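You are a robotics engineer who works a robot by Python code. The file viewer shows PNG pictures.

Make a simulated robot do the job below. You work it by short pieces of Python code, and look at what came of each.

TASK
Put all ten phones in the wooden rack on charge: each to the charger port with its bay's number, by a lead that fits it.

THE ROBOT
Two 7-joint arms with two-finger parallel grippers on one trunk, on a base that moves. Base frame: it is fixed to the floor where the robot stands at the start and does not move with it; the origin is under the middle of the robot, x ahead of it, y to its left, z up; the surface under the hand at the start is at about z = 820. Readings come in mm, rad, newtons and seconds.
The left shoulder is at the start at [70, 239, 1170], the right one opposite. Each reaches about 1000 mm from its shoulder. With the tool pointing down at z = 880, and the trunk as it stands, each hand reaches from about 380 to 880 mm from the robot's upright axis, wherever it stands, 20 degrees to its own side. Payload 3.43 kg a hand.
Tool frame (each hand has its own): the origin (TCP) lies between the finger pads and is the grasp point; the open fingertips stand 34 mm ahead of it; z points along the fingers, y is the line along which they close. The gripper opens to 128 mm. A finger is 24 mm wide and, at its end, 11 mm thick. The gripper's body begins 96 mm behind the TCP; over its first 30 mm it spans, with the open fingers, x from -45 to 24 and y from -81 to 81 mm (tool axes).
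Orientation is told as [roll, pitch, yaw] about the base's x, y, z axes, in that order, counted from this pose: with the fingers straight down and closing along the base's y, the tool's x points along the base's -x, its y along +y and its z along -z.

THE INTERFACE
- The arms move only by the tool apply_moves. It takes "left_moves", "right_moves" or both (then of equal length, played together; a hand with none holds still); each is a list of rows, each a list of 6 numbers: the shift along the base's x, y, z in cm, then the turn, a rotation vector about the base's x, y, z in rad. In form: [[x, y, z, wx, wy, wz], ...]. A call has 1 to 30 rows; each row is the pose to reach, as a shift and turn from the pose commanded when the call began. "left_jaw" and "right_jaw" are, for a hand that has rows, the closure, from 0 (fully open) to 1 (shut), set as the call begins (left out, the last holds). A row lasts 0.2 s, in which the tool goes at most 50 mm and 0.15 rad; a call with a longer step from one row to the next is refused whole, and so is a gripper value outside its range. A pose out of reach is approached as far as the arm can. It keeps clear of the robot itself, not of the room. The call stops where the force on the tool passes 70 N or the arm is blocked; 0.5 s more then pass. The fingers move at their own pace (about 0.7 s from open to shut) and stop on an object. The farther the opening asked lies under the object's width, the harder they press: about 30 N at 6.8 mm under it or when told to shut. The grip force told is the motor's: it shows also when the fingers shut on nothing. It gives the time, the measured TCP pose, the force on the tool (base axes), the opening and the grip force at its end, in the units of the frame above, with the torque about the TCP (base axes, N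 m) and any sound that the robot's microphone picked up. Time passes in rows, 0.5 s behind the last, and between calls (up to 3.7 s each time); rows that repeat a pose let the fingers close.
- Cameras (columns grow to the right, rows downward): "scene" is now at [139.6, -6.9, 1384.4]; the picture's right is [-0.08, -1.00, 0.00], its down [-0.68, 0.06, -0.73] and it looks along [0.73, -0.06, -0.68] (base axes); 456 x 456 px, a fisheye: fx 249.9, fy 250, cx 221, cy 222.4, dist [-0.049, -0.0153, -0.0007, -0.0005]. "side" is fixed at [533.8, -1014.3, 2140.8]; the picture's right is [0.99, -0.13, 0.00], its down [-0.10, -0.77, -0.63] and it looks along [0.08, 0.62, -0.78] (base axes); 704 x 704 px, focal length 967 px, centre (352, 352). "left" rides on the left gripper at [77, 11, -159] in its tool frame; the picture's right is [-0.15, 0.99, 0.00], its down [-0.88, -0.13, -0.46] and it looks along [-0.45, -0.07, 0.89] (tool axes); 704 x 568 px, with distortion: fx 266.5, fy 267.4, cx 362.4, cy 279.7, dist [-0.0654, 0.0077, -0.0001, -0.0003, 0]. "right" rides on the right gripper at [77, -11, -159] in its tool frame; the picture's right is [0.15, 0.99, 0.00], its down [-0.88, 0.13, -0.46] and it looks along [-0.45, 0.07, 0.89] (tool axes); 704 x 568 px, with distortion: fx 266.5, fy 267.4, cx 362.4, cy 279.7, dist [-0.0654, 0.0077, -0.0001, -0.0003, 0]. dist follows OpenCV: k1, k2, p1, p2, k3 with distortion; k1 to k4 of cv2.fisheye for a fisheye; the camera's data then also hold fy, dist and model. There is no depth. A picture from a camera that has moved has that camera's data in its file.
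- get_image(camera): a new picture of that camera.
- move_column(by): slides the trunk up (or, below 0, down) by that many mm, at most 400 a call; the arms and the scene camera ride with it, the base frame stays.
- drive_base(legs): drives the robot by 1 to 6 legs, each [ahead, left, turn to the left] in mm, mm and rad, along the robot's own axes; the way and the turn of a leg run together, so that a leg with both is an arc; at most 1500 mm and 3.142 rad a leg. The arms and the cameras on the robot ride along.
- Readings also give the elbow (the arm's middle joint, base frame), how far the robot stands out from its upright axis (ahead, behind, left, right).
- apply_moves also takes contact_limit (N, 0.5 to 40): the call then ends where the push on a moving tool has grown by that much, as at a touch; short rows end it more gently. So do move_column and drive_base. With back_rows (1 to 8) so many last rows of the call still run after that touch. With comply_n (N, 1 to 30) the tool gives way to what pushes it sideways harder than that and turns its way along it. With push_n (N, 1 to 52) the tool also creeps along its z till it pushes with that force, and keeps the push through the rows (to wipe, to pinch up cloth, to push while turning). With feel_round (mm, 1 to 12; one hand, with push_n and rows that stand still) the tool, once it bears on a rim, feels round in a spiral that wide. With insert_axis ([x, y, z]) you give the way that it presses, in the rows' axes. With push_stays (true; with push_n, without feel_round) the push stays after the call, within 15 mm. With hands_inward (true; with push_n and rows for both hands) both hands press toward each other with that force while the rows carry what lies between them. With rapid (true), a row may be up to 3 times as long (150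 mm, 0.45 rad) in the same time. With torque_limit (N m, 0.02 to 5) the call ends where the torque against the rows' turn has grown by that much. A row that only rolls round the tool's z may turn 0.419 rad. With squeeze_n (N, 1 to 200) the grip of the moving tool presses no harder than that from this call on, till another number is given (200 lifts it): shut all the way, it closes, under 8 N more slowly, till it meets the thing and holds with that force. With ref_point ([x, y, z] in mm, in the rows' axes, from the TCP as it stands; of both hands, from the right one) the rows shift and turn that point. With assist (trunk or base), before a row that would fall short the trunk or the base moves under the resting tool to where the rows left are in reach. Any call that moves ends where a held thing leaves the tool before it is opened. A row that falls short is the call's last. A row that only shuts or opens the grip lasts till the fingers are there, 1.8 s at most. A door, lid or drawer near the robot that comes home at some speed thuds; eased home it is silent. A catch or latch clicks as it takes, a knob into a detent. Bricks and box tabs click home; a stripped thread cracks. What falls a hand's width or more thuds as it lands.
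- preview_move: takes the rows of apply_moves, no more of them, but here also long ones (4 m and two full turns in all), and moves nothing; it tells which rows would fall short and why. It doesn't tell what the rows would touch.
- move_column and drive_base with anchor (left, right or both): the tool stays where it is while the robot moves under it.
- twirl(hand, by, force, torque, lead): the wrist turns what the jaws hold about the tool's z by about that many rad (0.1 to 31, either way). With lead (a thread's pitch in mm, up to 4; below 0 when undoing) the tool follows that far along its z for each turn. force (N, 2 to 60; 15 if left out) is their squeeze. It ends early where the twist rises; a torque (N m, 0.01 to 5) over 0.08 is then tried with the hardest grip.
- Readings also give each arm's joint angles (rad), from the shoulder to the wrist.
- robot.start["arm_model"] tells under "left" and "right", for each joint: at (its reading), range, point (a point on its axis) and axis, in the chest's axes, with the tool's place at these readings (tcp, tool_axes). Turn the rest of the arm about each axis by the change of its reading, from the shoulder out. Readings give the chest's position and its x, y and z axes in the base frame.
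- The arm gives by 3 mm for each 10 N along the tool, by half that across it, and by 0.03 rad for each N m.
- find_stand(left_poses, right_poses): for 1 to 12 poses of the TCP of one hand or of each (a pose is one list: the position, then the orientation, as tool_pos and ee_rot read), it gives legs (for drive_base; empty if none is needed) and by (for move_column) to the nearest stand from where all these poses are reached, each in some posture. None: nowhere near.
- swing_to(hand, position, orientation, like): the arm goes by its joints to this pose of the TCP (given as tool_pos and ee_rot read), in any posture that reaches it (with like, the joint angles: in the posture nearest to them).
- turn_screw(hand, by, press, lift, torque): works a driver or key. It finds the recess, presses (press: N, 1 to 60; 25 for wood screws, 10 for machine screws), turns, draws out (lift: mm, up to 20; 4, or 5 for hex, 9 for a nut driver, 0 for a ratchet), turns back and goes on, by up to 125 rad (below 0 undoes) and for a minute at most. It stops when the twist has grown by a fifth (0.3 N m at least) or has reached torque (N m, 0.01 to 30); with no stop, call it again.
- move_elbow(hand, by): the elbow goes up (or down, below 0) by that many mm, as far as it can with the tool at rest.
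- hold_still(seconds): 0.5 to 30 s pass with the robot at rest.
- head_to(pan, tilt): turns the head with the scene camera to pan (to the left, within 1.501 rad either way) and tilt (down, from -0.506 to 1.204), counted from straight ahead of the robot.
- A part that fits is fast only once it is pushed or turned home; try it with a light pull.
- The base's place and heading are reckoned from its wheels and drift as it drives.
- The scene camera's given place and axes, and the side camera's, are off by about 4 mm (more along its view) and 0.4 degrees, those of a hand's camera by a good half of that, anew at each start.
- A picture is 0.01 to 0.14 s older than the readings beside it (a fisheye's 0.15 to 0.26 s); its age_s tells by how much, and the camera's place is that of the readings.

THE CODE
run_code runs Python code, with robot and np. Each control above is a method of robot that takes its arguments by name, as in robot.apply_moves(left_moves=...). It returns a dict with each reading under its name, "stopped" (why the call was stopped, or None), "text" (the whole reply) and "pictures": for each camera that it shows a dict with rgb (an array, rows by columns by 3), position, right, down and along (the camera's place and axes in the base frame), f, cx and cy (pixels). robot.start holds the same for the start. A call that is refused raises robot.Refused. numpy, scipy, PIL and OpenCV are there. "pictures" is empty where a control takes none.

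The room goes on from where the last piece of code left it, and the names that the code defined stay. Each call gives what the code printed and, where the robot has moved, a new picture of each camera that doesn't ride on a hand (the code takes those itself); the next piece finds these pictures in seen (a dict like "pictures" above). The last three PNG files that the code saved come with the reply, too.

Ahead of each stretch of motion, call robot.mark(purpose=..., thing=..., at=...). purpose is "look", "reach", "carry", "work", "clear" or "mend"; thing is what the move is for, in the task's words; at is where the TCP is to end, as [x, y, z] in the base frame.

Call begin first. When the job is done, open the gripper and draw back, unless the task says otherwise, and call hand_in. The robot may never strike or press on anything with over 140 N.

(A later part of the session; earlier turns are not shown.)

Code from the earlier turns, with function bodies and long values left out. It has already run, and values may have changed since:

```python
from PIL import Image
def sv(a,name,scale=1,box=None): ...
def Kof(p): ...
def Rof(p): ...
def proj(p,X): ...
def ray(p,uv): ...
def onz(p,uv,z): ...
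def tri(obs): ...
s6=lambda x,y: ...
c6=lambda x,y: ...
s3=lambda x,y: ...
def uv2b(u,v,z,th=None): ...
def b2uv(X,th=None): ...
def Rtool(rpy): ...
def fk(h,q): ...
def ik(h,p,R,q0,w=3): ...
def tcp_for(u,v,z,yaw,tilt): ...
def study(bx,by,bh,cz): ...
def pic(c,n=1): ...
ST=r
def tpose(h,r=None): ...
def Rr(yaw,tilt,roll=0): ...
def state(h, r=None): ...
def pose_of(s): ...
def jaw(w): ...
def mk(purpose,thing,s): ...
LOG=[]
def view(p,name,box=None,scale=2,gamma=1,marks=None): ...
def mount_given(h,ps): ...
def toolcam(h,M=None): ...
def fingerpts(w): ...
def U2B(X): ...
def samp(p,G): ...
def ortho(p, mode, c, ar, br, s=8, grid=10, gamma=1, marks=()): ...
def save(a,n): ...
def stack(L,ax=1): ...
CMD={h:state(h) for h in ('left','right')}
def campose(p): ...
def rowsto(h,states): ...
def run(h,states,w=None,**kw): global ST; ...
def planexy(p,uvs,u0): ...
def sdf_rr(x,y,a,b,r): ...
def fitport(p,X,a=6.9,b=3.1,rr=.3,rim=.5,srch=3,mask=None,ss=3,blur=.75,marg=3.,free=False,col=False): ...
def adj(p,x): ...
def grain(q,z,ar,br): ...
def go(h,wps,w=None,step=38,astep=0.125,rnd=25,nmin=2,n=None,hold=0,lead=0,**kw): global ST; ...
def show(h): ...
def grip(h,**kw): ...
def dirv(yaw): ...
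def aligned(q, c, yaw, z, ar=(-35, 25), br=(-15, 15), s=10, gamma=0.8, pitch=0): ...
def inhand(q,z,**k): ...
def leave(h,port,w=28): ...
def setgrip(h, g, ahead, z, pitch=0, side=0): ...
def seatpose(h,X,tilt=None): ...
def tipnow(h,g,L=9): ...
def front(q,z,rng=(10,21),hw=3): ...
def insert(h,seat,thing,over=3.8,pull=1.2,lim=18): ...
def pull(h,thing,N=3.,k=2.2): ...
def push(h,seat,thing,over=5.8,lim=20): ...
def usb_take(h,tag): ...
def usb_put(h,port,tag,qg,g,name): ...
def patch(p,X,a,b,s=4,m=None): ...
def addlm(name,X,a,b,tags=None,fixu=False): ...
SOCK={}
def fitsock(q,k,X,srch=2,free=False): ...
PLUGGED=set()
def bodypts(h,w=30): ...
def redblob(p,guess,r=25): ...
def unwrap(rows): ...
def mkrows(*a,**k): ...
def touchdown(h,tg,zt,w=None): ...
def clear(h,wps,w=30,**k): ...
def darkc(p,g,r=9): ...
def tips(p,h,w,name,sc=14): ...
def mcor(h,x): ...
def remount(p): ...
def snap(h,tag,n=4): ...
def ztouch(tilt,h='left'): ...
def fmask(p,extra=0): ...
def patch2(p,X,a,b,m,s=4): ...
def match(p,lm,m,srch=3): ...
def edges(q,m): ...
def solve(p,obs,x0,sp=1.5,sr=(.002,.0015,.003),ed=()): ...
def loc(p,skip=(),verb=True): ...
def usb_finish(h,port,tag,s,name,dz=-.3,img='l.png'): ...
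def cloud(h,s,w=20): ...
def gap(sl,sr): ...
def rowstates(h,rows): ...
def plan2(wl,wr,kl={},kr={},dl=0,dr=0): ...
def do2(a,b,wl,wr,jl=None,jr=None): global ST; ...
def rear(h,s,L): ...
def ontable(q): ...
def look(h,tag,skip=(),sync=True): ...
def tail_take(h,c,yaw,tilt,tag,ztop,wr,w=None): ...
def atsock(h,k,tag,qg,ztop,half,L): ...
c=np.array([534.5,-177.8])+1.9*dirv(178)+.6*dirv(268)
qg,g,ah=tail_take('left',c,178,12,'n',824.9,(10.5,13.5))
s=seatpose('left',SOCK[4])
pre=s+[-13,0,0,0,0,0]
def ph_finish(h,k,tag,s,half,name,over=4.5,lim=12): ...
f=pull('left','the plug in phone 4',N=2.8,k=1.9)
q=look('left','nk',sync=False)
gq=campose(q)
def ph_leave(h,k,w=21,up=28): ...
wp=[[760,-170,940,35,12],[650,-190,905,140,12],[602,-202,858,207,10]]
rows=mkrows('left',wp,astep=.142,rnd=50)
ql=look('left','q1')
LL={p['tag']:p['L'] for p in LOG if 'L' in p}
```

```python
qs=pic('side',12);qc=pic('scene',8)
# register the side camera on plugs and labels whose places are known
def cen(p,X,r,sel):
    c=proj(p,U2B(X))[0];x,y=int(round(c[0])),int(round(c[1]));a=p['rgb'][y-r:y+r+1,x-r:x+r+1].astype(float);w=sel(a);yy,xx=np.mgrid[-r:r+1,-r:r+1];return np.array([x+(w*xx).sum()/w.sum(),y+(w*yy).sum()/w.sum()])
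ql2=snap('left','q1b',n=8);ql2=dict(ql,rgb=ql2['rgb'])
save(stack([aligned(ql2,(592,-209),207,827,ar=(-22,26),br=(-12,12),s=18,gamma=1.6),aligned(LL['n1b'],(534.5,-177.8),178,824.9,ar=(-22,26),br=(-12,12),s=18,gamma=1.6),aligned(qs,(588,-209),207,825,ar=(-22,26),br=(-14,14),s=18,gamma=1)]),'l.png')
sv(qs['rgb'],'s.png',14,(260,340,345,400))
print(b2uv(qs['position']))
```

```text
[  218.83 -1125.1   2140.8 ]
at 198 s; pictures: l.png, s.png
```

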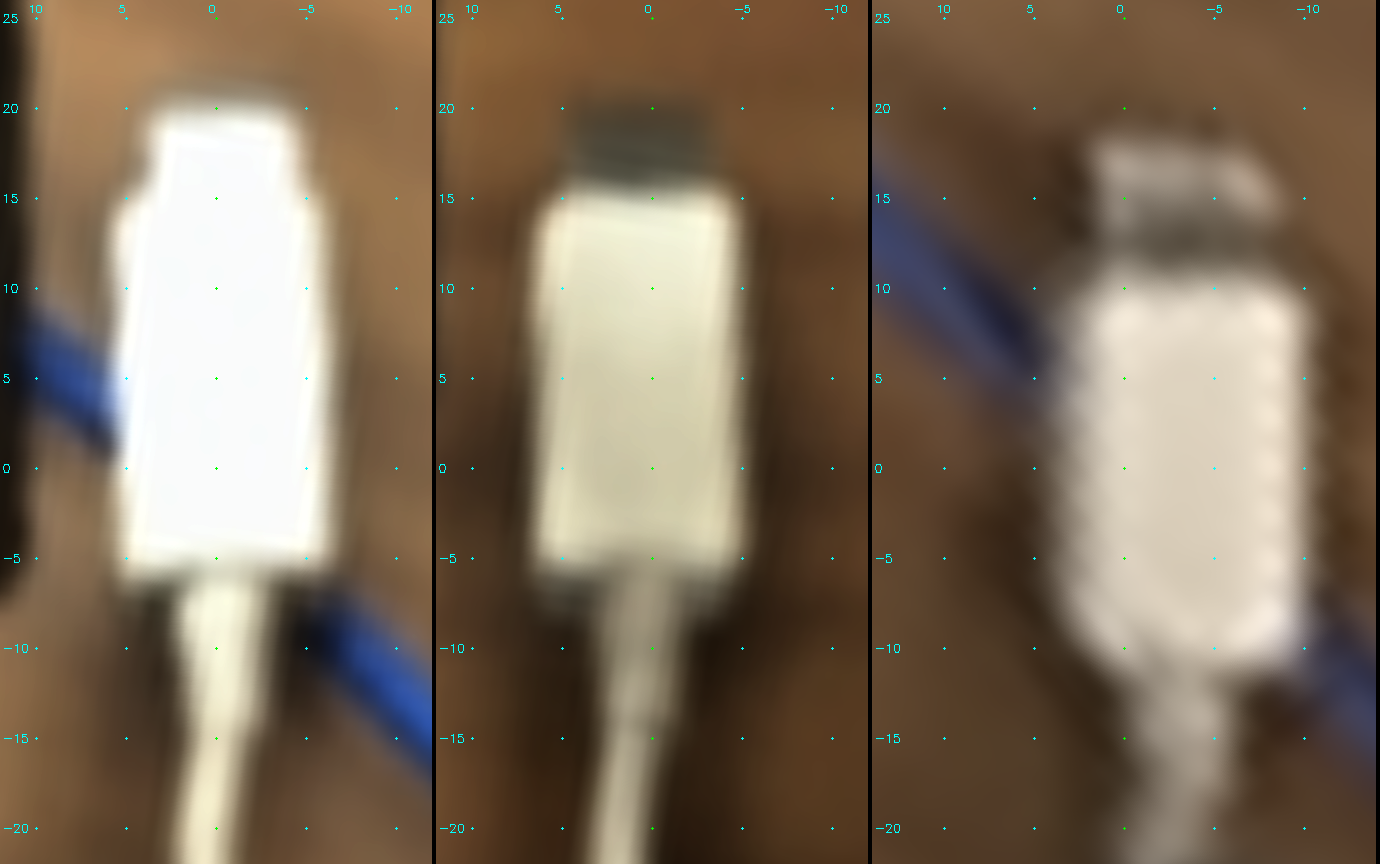

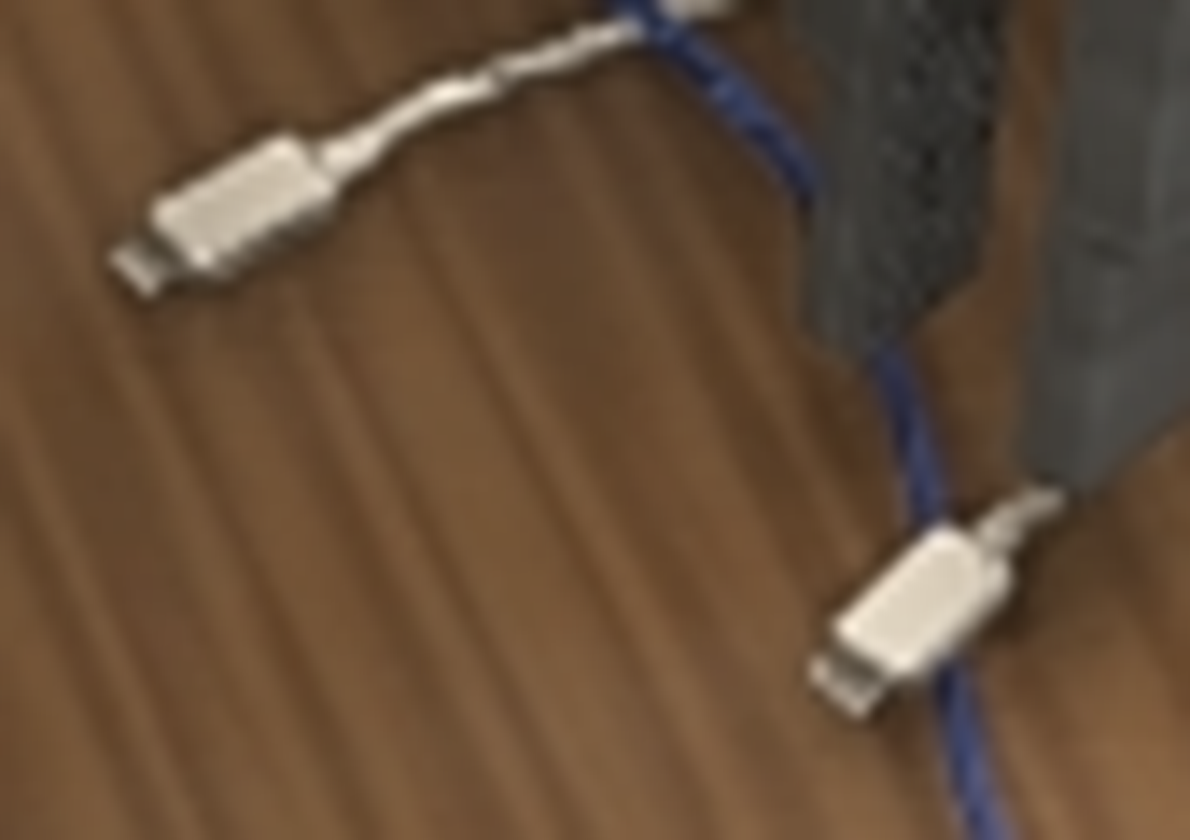

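```python
import inspect
ql=look('left','q2',sync=False)
print(campose(ql))
view(ql,'l.png',None,1.6)
save(aligned(ql,(592,-209),207,827,(-25,35),(-25,25),14),'l2.png')
ps=robot.get_image(camera='side')['pictures']['side']
Image.fromarray(ps['rgb']).crop((250,60,660,420)).resize((1230,1080),Image.BICUBIC).save('s.png')
```

```text
q2 too few landmarks; hand [ 604.49 -203.33  857.75  207.16    9.27   -0.15]
   from readings [ 602.06 -202.82  857.26  207.16    9.27   -0.15]
[ 602.06 -202.82  857.26  207.16    9.27   -0.15]
at 198 s; pictures: l.png, l2.png, s.png
```

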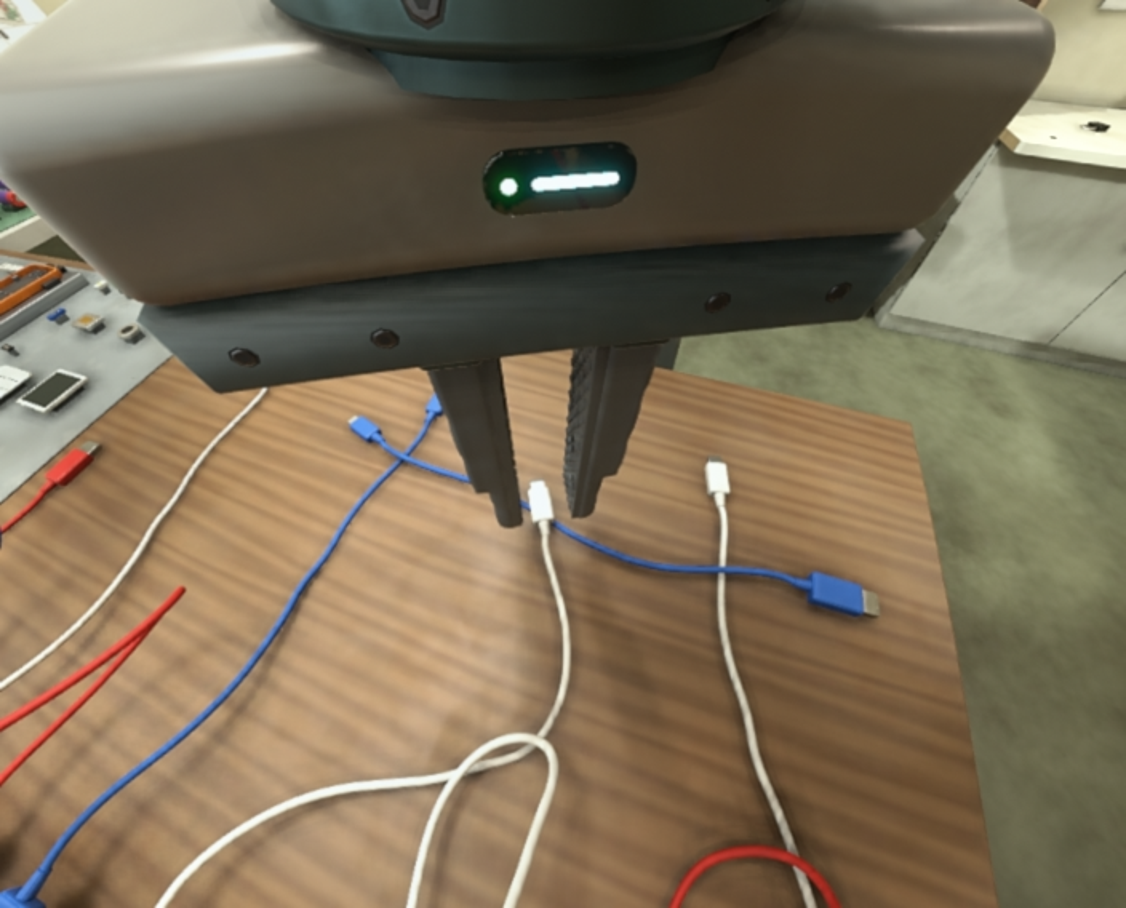

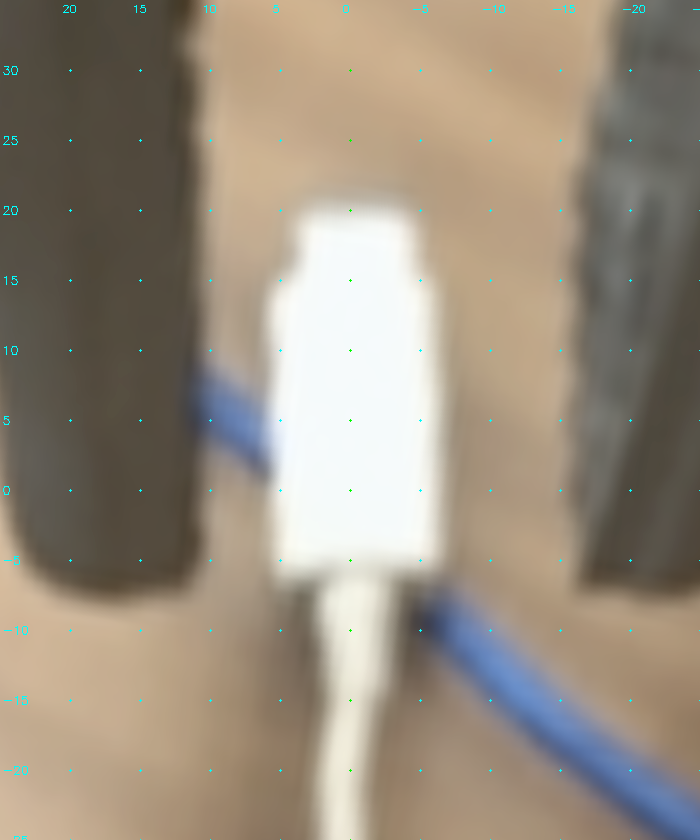

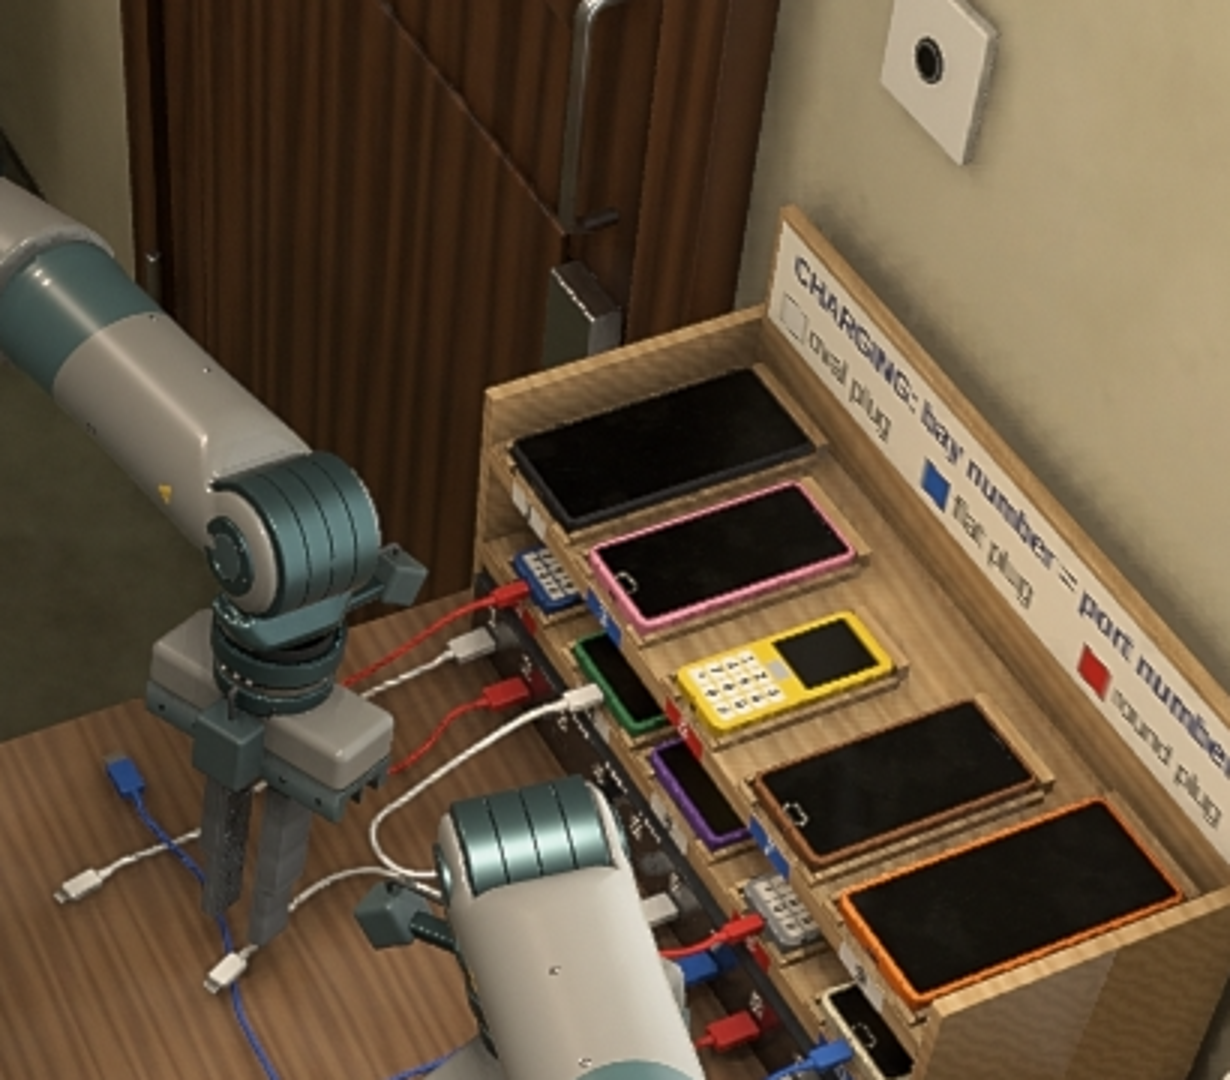

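```python
h='left';CMD[h]=campose(ql)
tg=[591.4,-209.0,0,207,12]
mk('reach','oval plug of the white lead from port 6',[591.4,-209,ztouch(12)+3.3,207,12])
touchdown(h,tg,ztouch(12)+3.3,w=18)
q=look(h,'w3t',sync=False);g=campose(q);print(g,'above table touch',g[2]-ztouch(g[4]))
qq=adj(q,[0,0,ztouch(g[4])+3.3-g[2],0,0,0])
save(inhand(qq,828.2,s=14,br=(-25,25)),'l.png')
view(q,'l2.png',(200,170,500,400),4)
```

```text
left t 201.3 cmd [ 591.4  -209.    820.09  207.     12.      0.  ] rd [ 592.93 -205.31  825.85  206.61   12.09    0.06] F [-0.47 -0.17  0.6 ] w 17.7 g 0.0 stop: stopped in row 14 (left hand): the force on the tool changed by as much as was asked; the commanded pose now lies on the row's line, as far along as the tool got
w3t too few landmarks; hand [ 593.28 -210.09  825.18  207.06   12.12    0.04]
   from readings [ 591.04 -208.67  825.08  207.06   12.12    0.04]
[ 591.04 -208.67  825.08  207.06   12.12    0.04] above table touch 3.757999935272778
at 201 s; pictures: scene, side, l.png, l2.png
```

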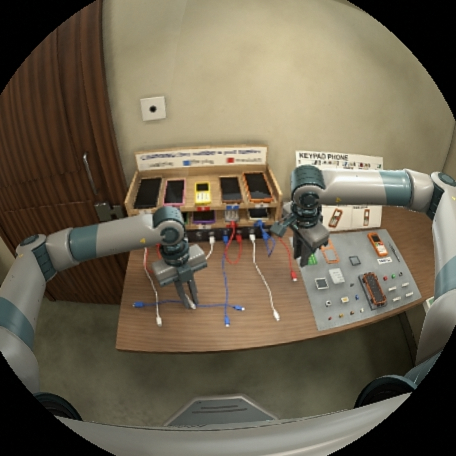

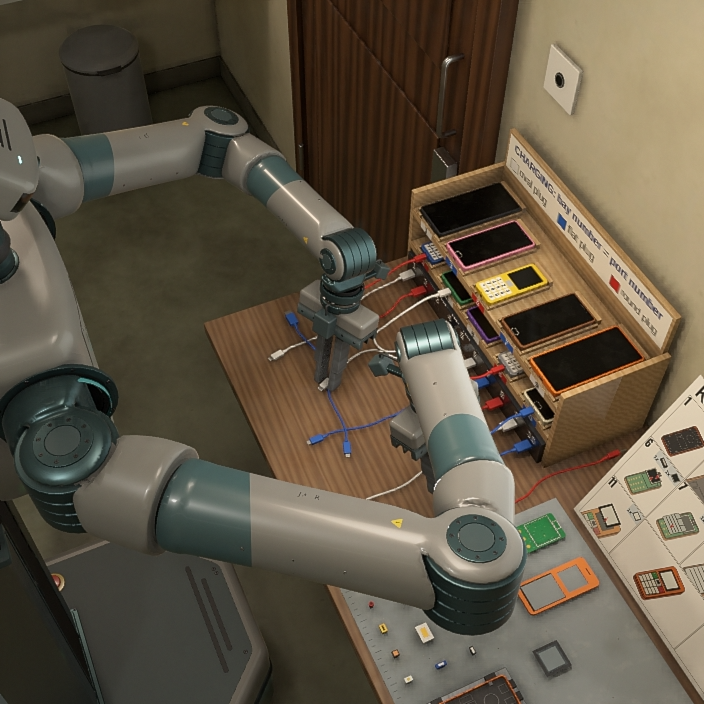

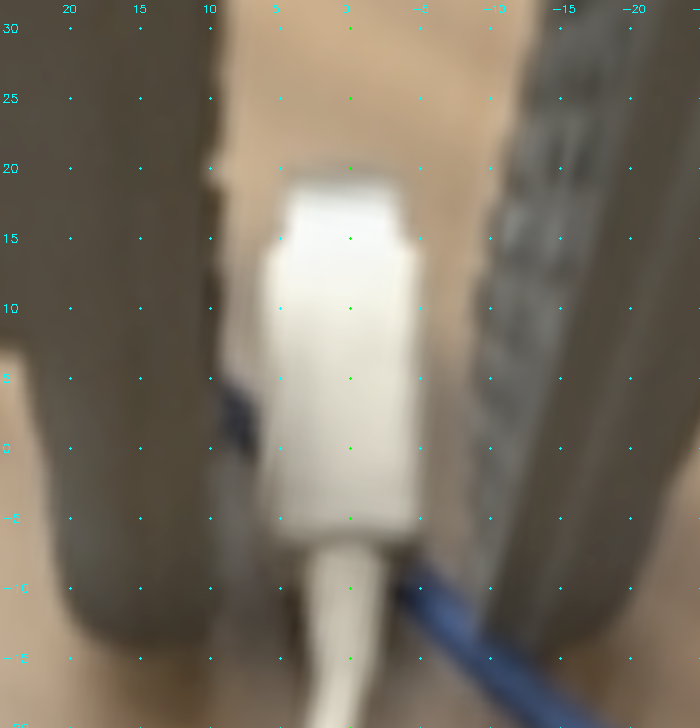

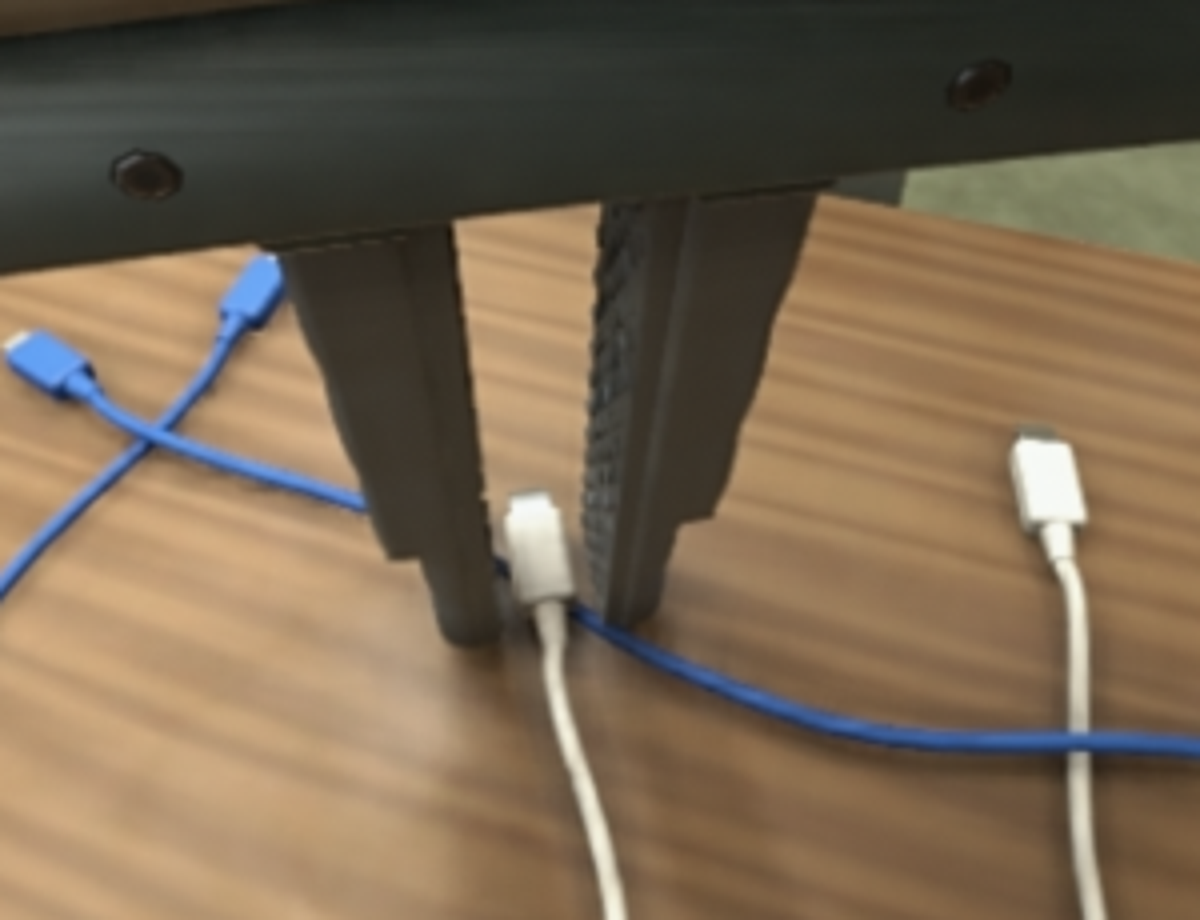

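```python
CMD[h]=campose(q)
grip(h)
qg=look(h,'w3g',sync=False);g=campose(qg);qg=adj(qg,[0,0,ztouch(g[4])+3.3-g[2],0,0,0]);CMD[h]=g.copy();g=campose(qg)
print(g,front(qg,828.2,rng=(11.5,16.5),hw=2.5))
print([ (k if isinstance(LOG,dict) else None) for k in LOG][-80:])
```

```text
left t 201.9 cmd [ 591.04 -208.67  825.08  207.06   12.12    0.04] rd [ 592.88 -205.34  825.95  206.59   12.09   -0.06] F [-0.69 -0.21 -0.4 ] w 11.1 g 30.3 stop: None
w3g too few landmarks; hand [ 593.24 -210.2   825.35  207.07   12.15   -0.04]
   from readings [ 590.99 -208.74  825.21  207.07   12.15   -0.04]
[ 590.99 -208.74  824.63  207.07   12.15   -0.04] 13.999999999999991
[None, None, None, None, None, None, None, None, None, None, None, None, None, None, None, None, None, None, None, None, None, None, None, None, None, None, None, None, None, None, None, None, None, None, None, None, None, None, None, None, None, None, None, None, None, None, None, None, None, None, None, None, None, None, None, None, None, None, None, None, None, None, None, None, None, None, None, None, None, None, None, None, None, None, None, None, None, None, None, None]
at 202 s; pictures: scene, side
```

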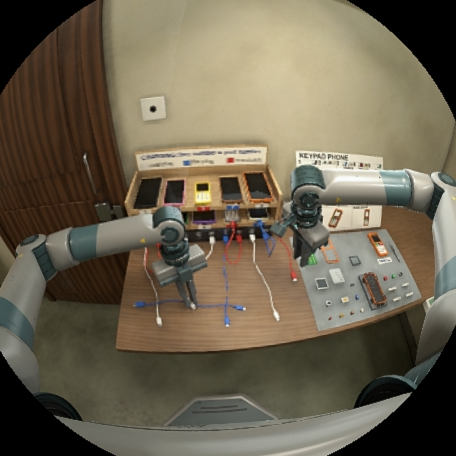

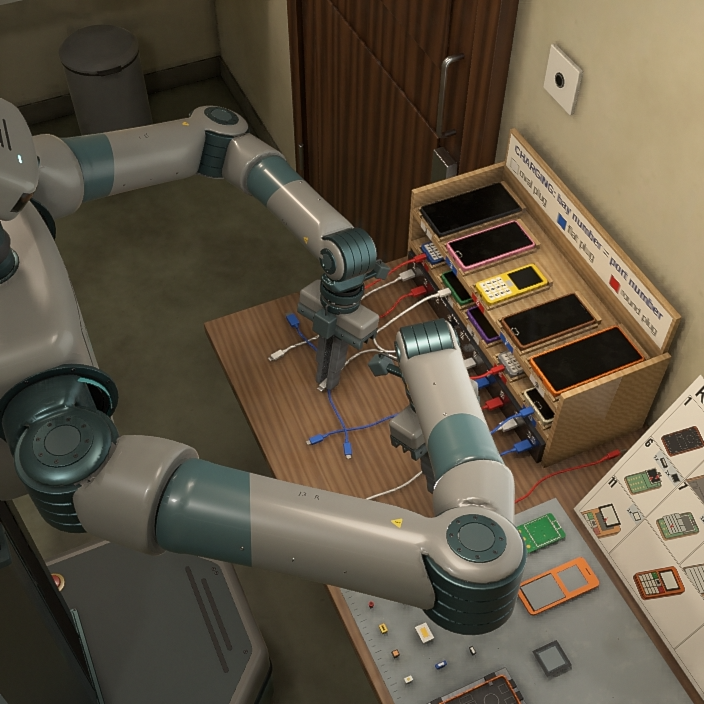

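```python
T={p['tag']:p for p in LOG}
ref=ontable(T['ng']['L']);print(campose(ref),T['ng']['w'])
save(stack([inhand(ref,824.9,s=16,gamma=1.3),inhand(qg,828.2,s=16,gamma=1.3)]),'l.png')
def prof(q,z,hw=2.5,off=0):
    g=campose(q);d=dirv(g[3]);A=np.arange(-14,26,.1);Bv=np.arange(-hw,hw+.1,.5)+off;AA,BB=np.meshgrid(A,Bv,indexing='ij')
    return A,samp(q,np.stack([g[0]+AA*d[0]-BB*d[1],g[1]+AA*d[1]+BB*d[0],AA*0+z],-1)).astype(float).mean(1)
import matplotlib
```

```text
[ 532.51 -177.43  821.28  177.88   11.91   -0.35] 11.1
Traceback (most recent call last):
  File "code90", line 7, in <module>
    import matplotlib
ModuleNotFoundError: No module named 'matplotlib'
at 202 s; pictures: l.png
```

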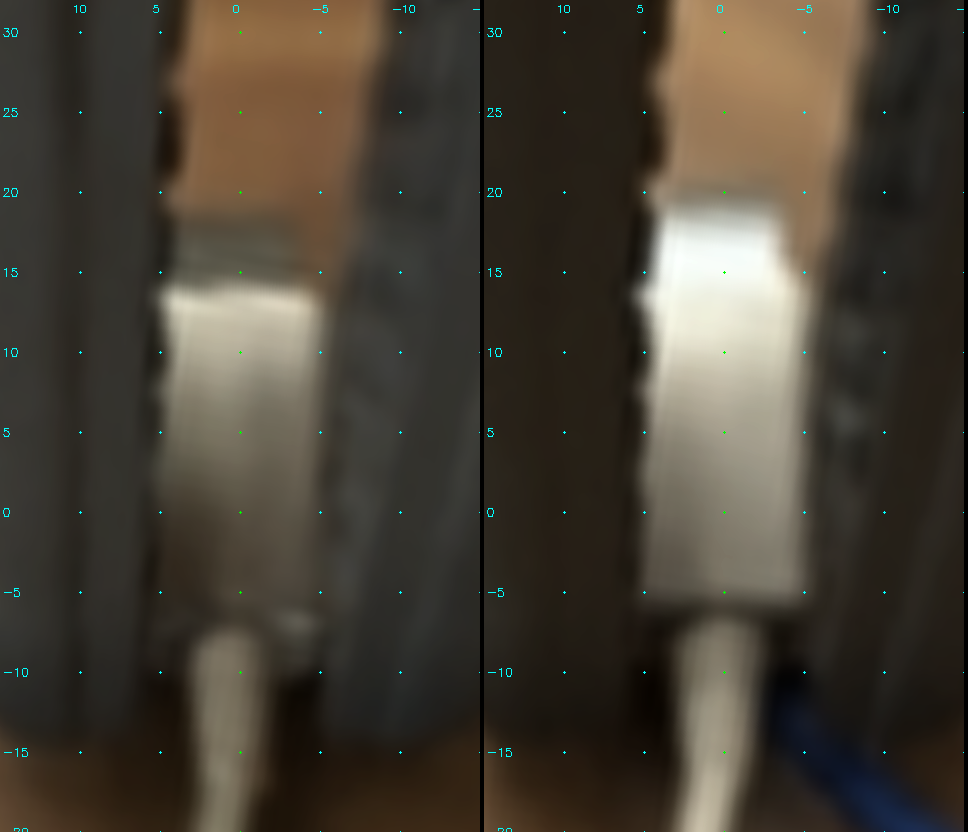

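```python
setgrip(h,g,14.6,825.45,pitch=2.5,side=.3)
s=seatpose(h,SOCK[6]);pre=s+[-13.5,0,0,0,0,0];print(s)
wps=[(590,-212,842,205,12),(585,-240,862,185,12),(610,-250,885,150,11),(670,-238,908,100,10),(745,-238,915,45,10),(798,-258,s[2]+5,5,s[4]),pre]
clear(h,wps,w=12,astep=.14)
def gaps(h,wps,**k):
    o='right' if h=='left' else 'left';r=rowstates(h,mkrows(h,wps,**k))
    print('gap',[int(gap(x,CMD[o]) if h=='left' else gap(CMD[o],x)) for x in r])
gaps(h,wps,astep=.14)
```

```text
[ 830.49 -258.1   899.63    0.      9.65    0.  ]
rows 28 rack clearance [114, 115, 117, 119, 117, 117, 118, 120, 118, 110, 105, 101, 96, 91, 87, 84, 78, 71, 66, 63, 60, 57, 55, 51, 42, 33, 23, 12] | every row is in reach
gap [116, 99, 86, 79, 73, 67, 61, 56, 52, 50, 46, 45, 45, 43, 43, 46, 47, 45, 48, 56, 64, 70, 78, 82, 88, 96, 106, 115]
at 202 s; pictures: scene, side
```

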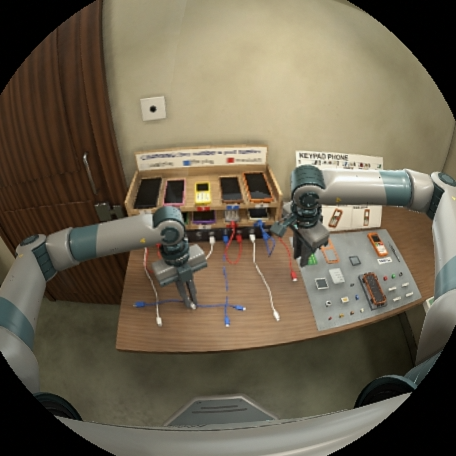

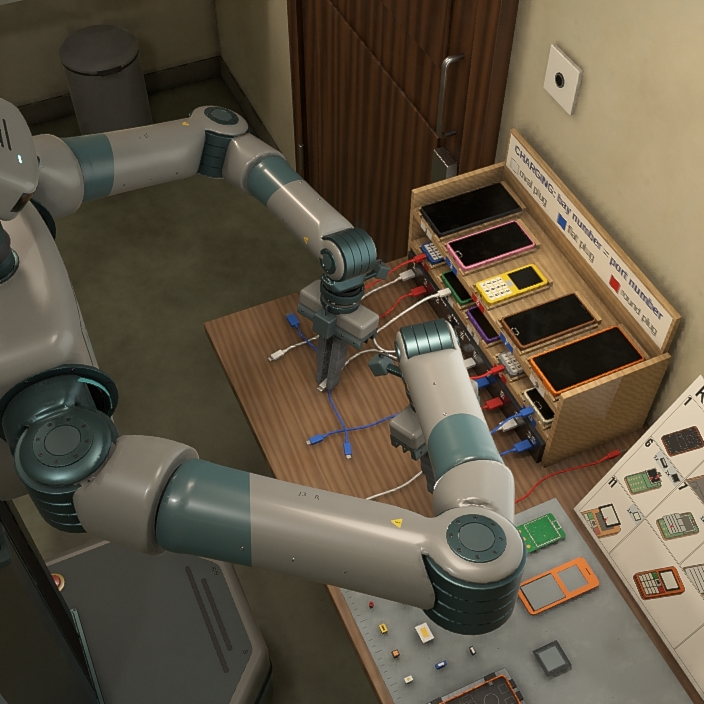

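```python
mk('carry','oval plug of the white lead to phone 6',pre)
go(h,wps,astep=.14)
q=atsock(h,6,'w3',qg,828.75,3.3,7)
```

```text
left t 208.0 cmd [ 816.99 -258.1   899.63    0.      9.65    0.  ] rd [ 820.32 -255.38  899.8    -0.27    9.8     0.23] F [-0.87 -0.47  0.8 ] w 11.1 g 29.9 stop: None
w3p d1 d2 d4 d7 L2 L1 L3 L7 L9 edges 11 dx [-0.7  -1.36 -1.47] drot [0.1  0.11 0.5 ] rms 0.18 hand [ 818.07 -256.49  898.66    0.1     9.63    0.39]
tip err [-5.42  1.65 -0.97]
at 208 s; pictures: scene, side, l.png, l2.png
```

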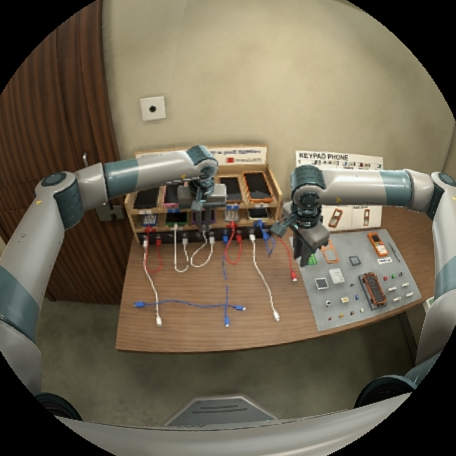

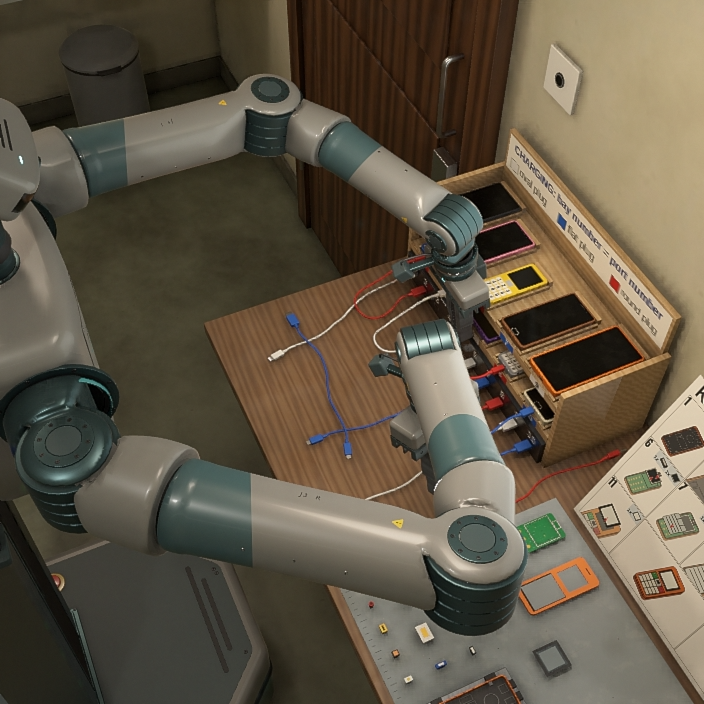

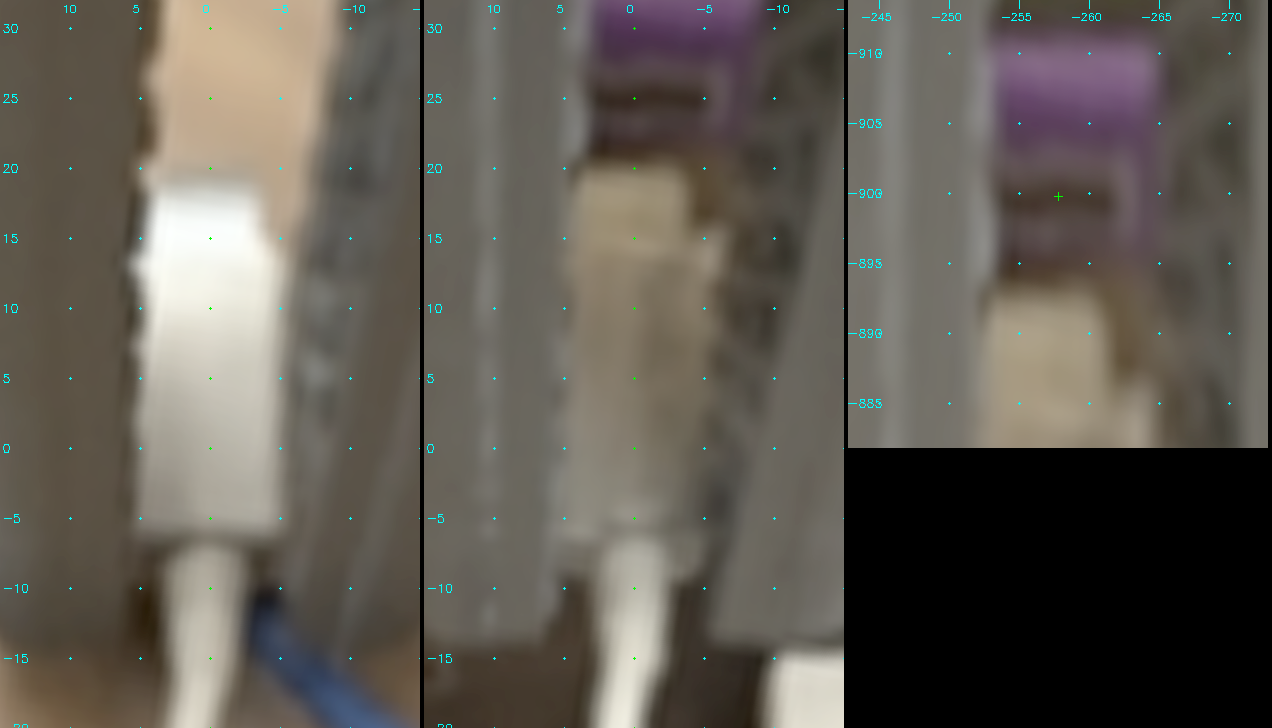

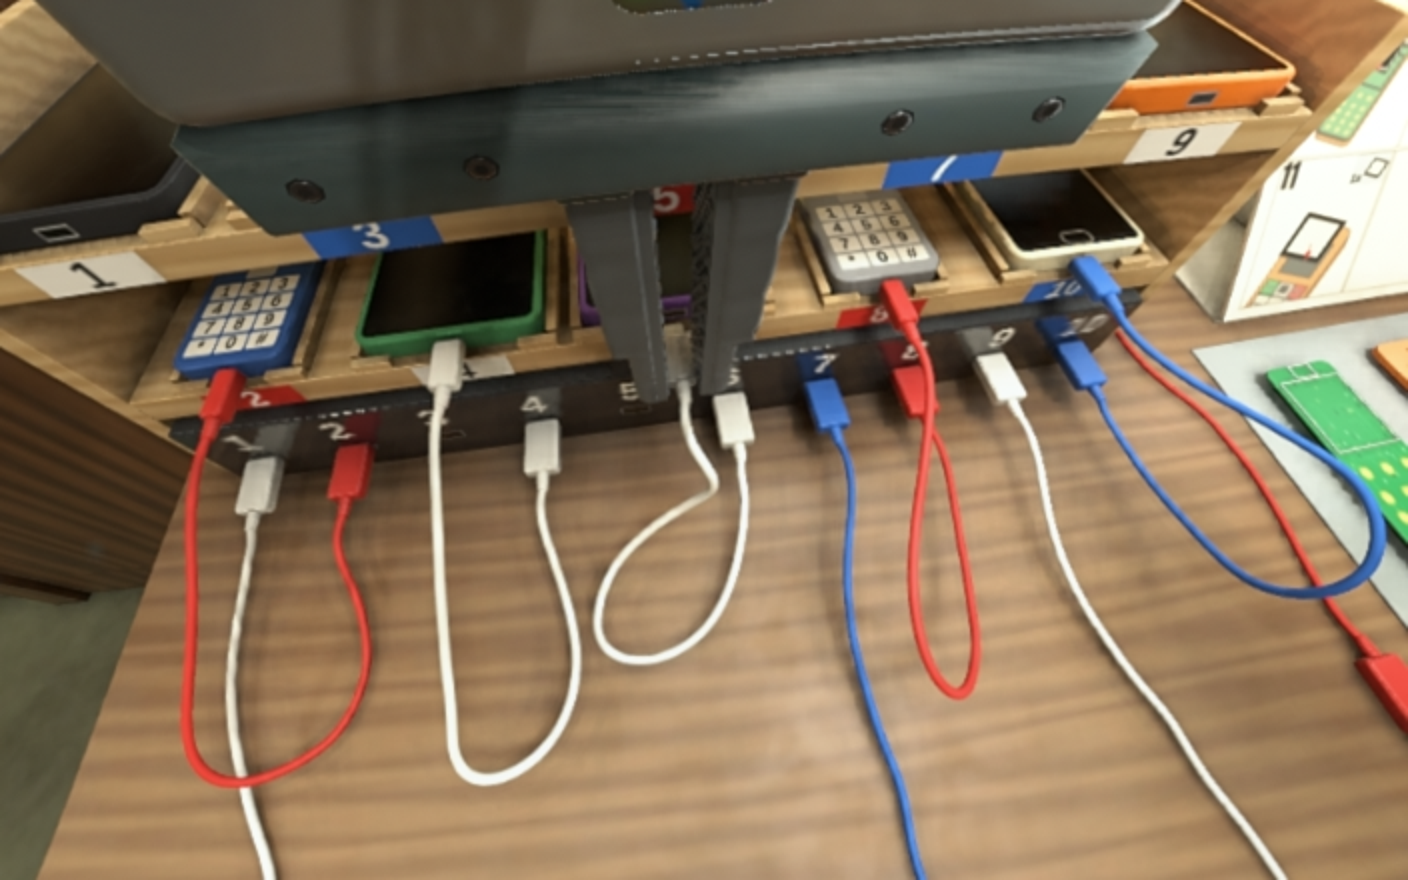

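```python
r=T['np']['L'];gr=campose(r);print(gr,campose(q))
zr=gr[2]+(824.9-821.28)+14*np.sin(np.radians(gr[4]-11.91))
gq=campose(q);zq=3.3+tipnow(h,gq,0)[2];print(zr-gr[2],zq-gq[2])
save(stack([inhand(r,zr,s=18,gamma=.7),inhand(q,zq,s=18,gamma=.7)]),'l.png')
```

```text
[ 818.86 -165.69  900.16    0.13   11.85    0.62] [ 818.07 -256.49  898.66    0.1     9.63    0.39]
3.605279187499036 3.485725130620949
at 208 s; pictures: l.png
```

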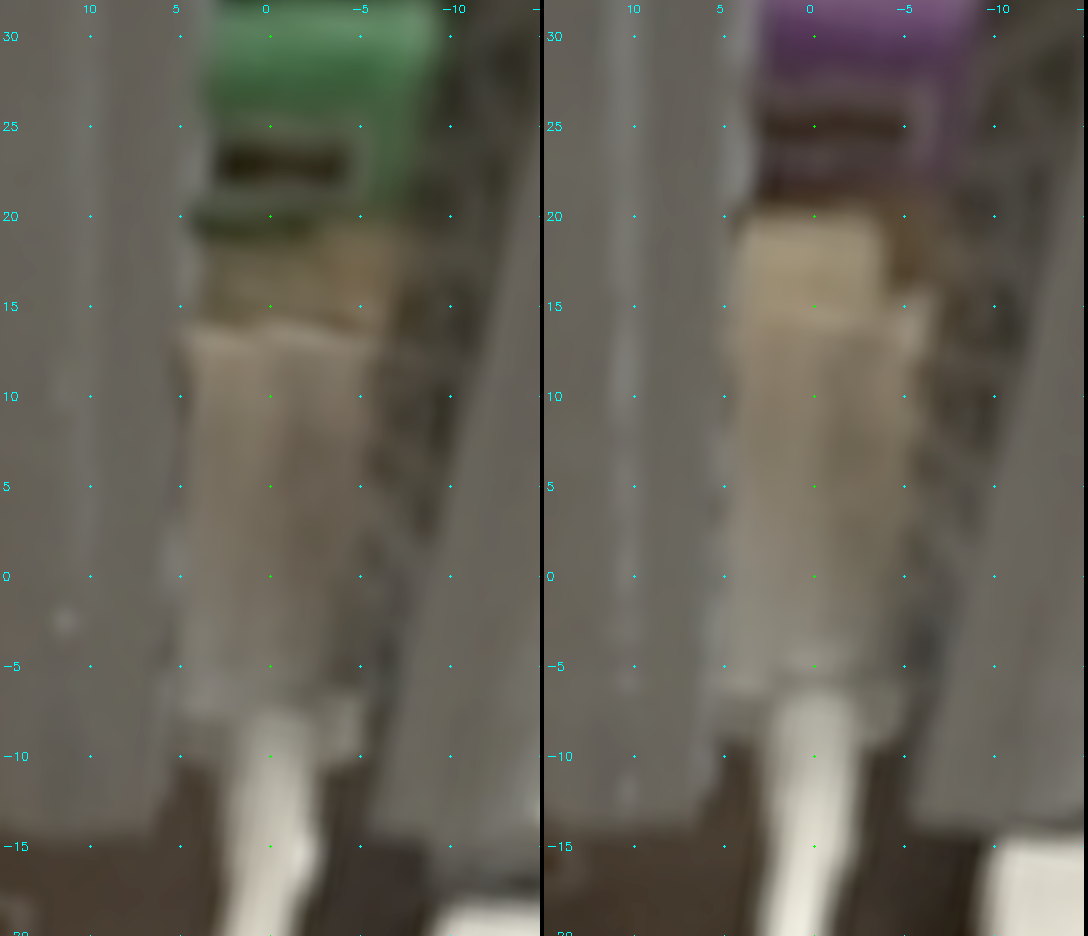

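```python
q=ph_finish(h,6,'w3',s+[0,0,-.1,0,0,0],3.3,'oval plug')
```

```text
left t 210.6 cmd [ 834.99 -258.1   899.53    0.      9.65    0.  ] rd [ 830.94 -257.43  900.93   -0.88    9.11   -0.  ] F [-3.63  1.82  0.8 ] w 11.1 g 30.0 stop: stopped in row 9 (left hand): the force on the tool changed by as much as was asked; the commanded pose now lies on the row's line, as far along as the tool got
    ['heard: snap']
w3i p5 d1 d2 d4 d5 d6 d7 L2 L1 L3 L7 L9 edges 12 dx [-0.35 -0.8   0.16] drot [0.14 0.08 0.37] rms 0.19 hand [ 830.05 -258.04  900.29   -0.47    8.97    0.27]
face [ 844.68 -257.86  900.31]
left t 211.3 cmd [ 828.02 -257.43  900.93   -0.88    9.11   -0.  ] rd [ 831.14 -256.66  901.11   -0.61    9.91   -0.11] F [ 1.54  1.31 -0.4 ] w 11.1 g 30.0 stop: None
w3j p5 d1 d2 d4 d5 d6 d7 L2 L1 L3 L7 L9 edges 11 dx [-0.19 -1.03 -0.83] drot [-0.01  0.16  0.45] rms 0.19 hand [ 830.02 -258.13  900.06   -0.33    9.73   -0.04]
face [ 844.64 -257.92  900.26]
at 211 s; pictures: scene, side, l.png
```

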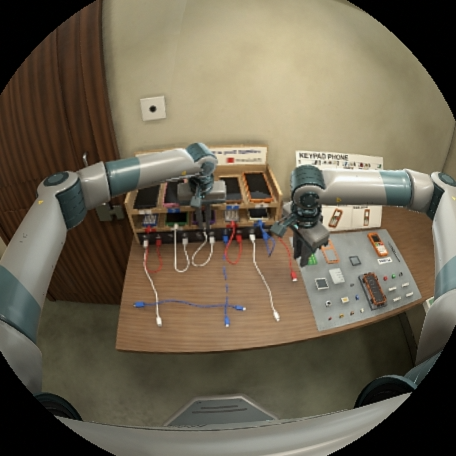

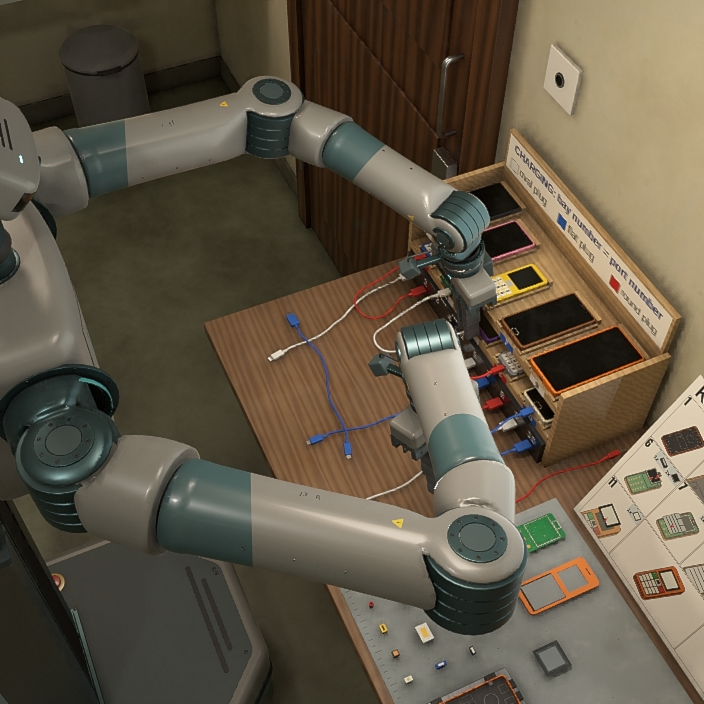

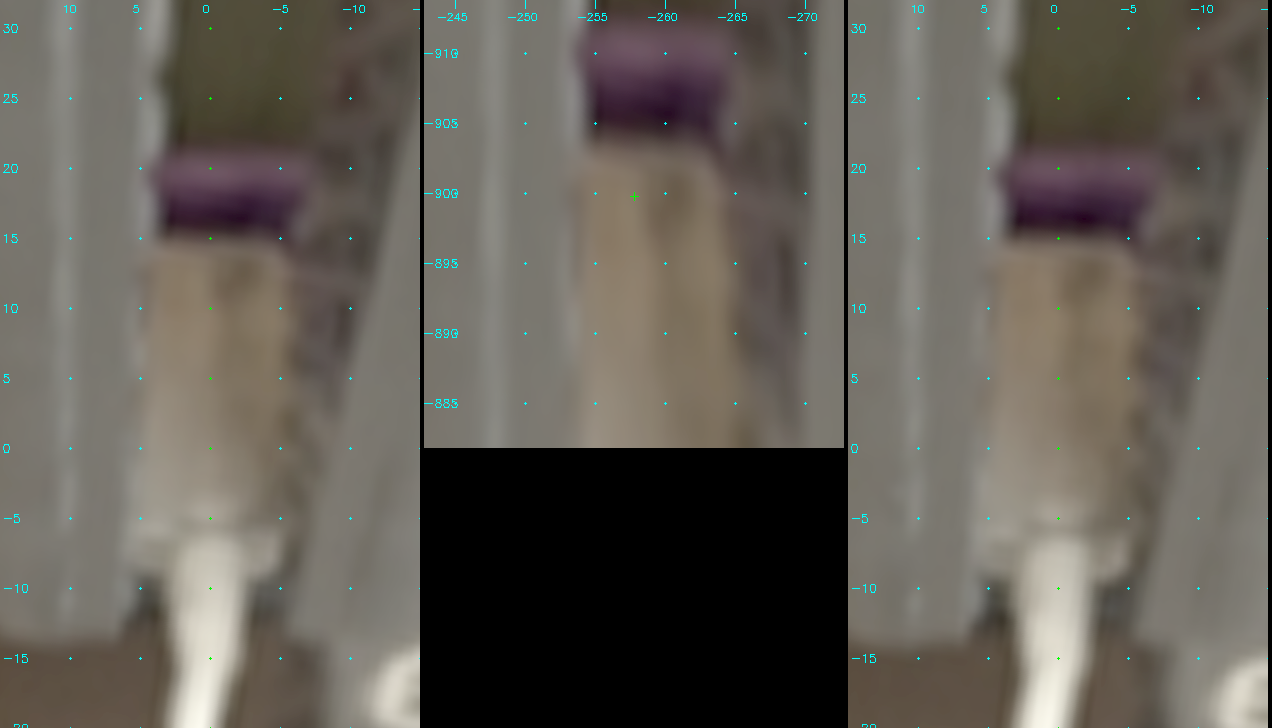

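```python
qt=T['w3t']['L'] if 'w3t' in T else None
T={p['tag']:p for p in LOG}
qp=T['w3p']['L'];qt=T['w3t']['L']
save(ortho(qp,'top',822,(480,860),(-560,10),2.2,20,.8),'l.png')
save(stack([ortho(ql,'top',826,(560,625),(-110,-20),7,10,.8),ortho(qp,'top',826,(560,625),(-110,-20),7,10,.8)]),'l2.png')
save(stack([ortho(ql,'top',824.5,(505,605),(-375,-285),7,10,.8),ortho(qp,'top',824.5,(505,605),(-375,-285),7,10,.8)]),'l3.png')
```

```text
at 211 s; pictures: l.png, l2.png, l3.png
```

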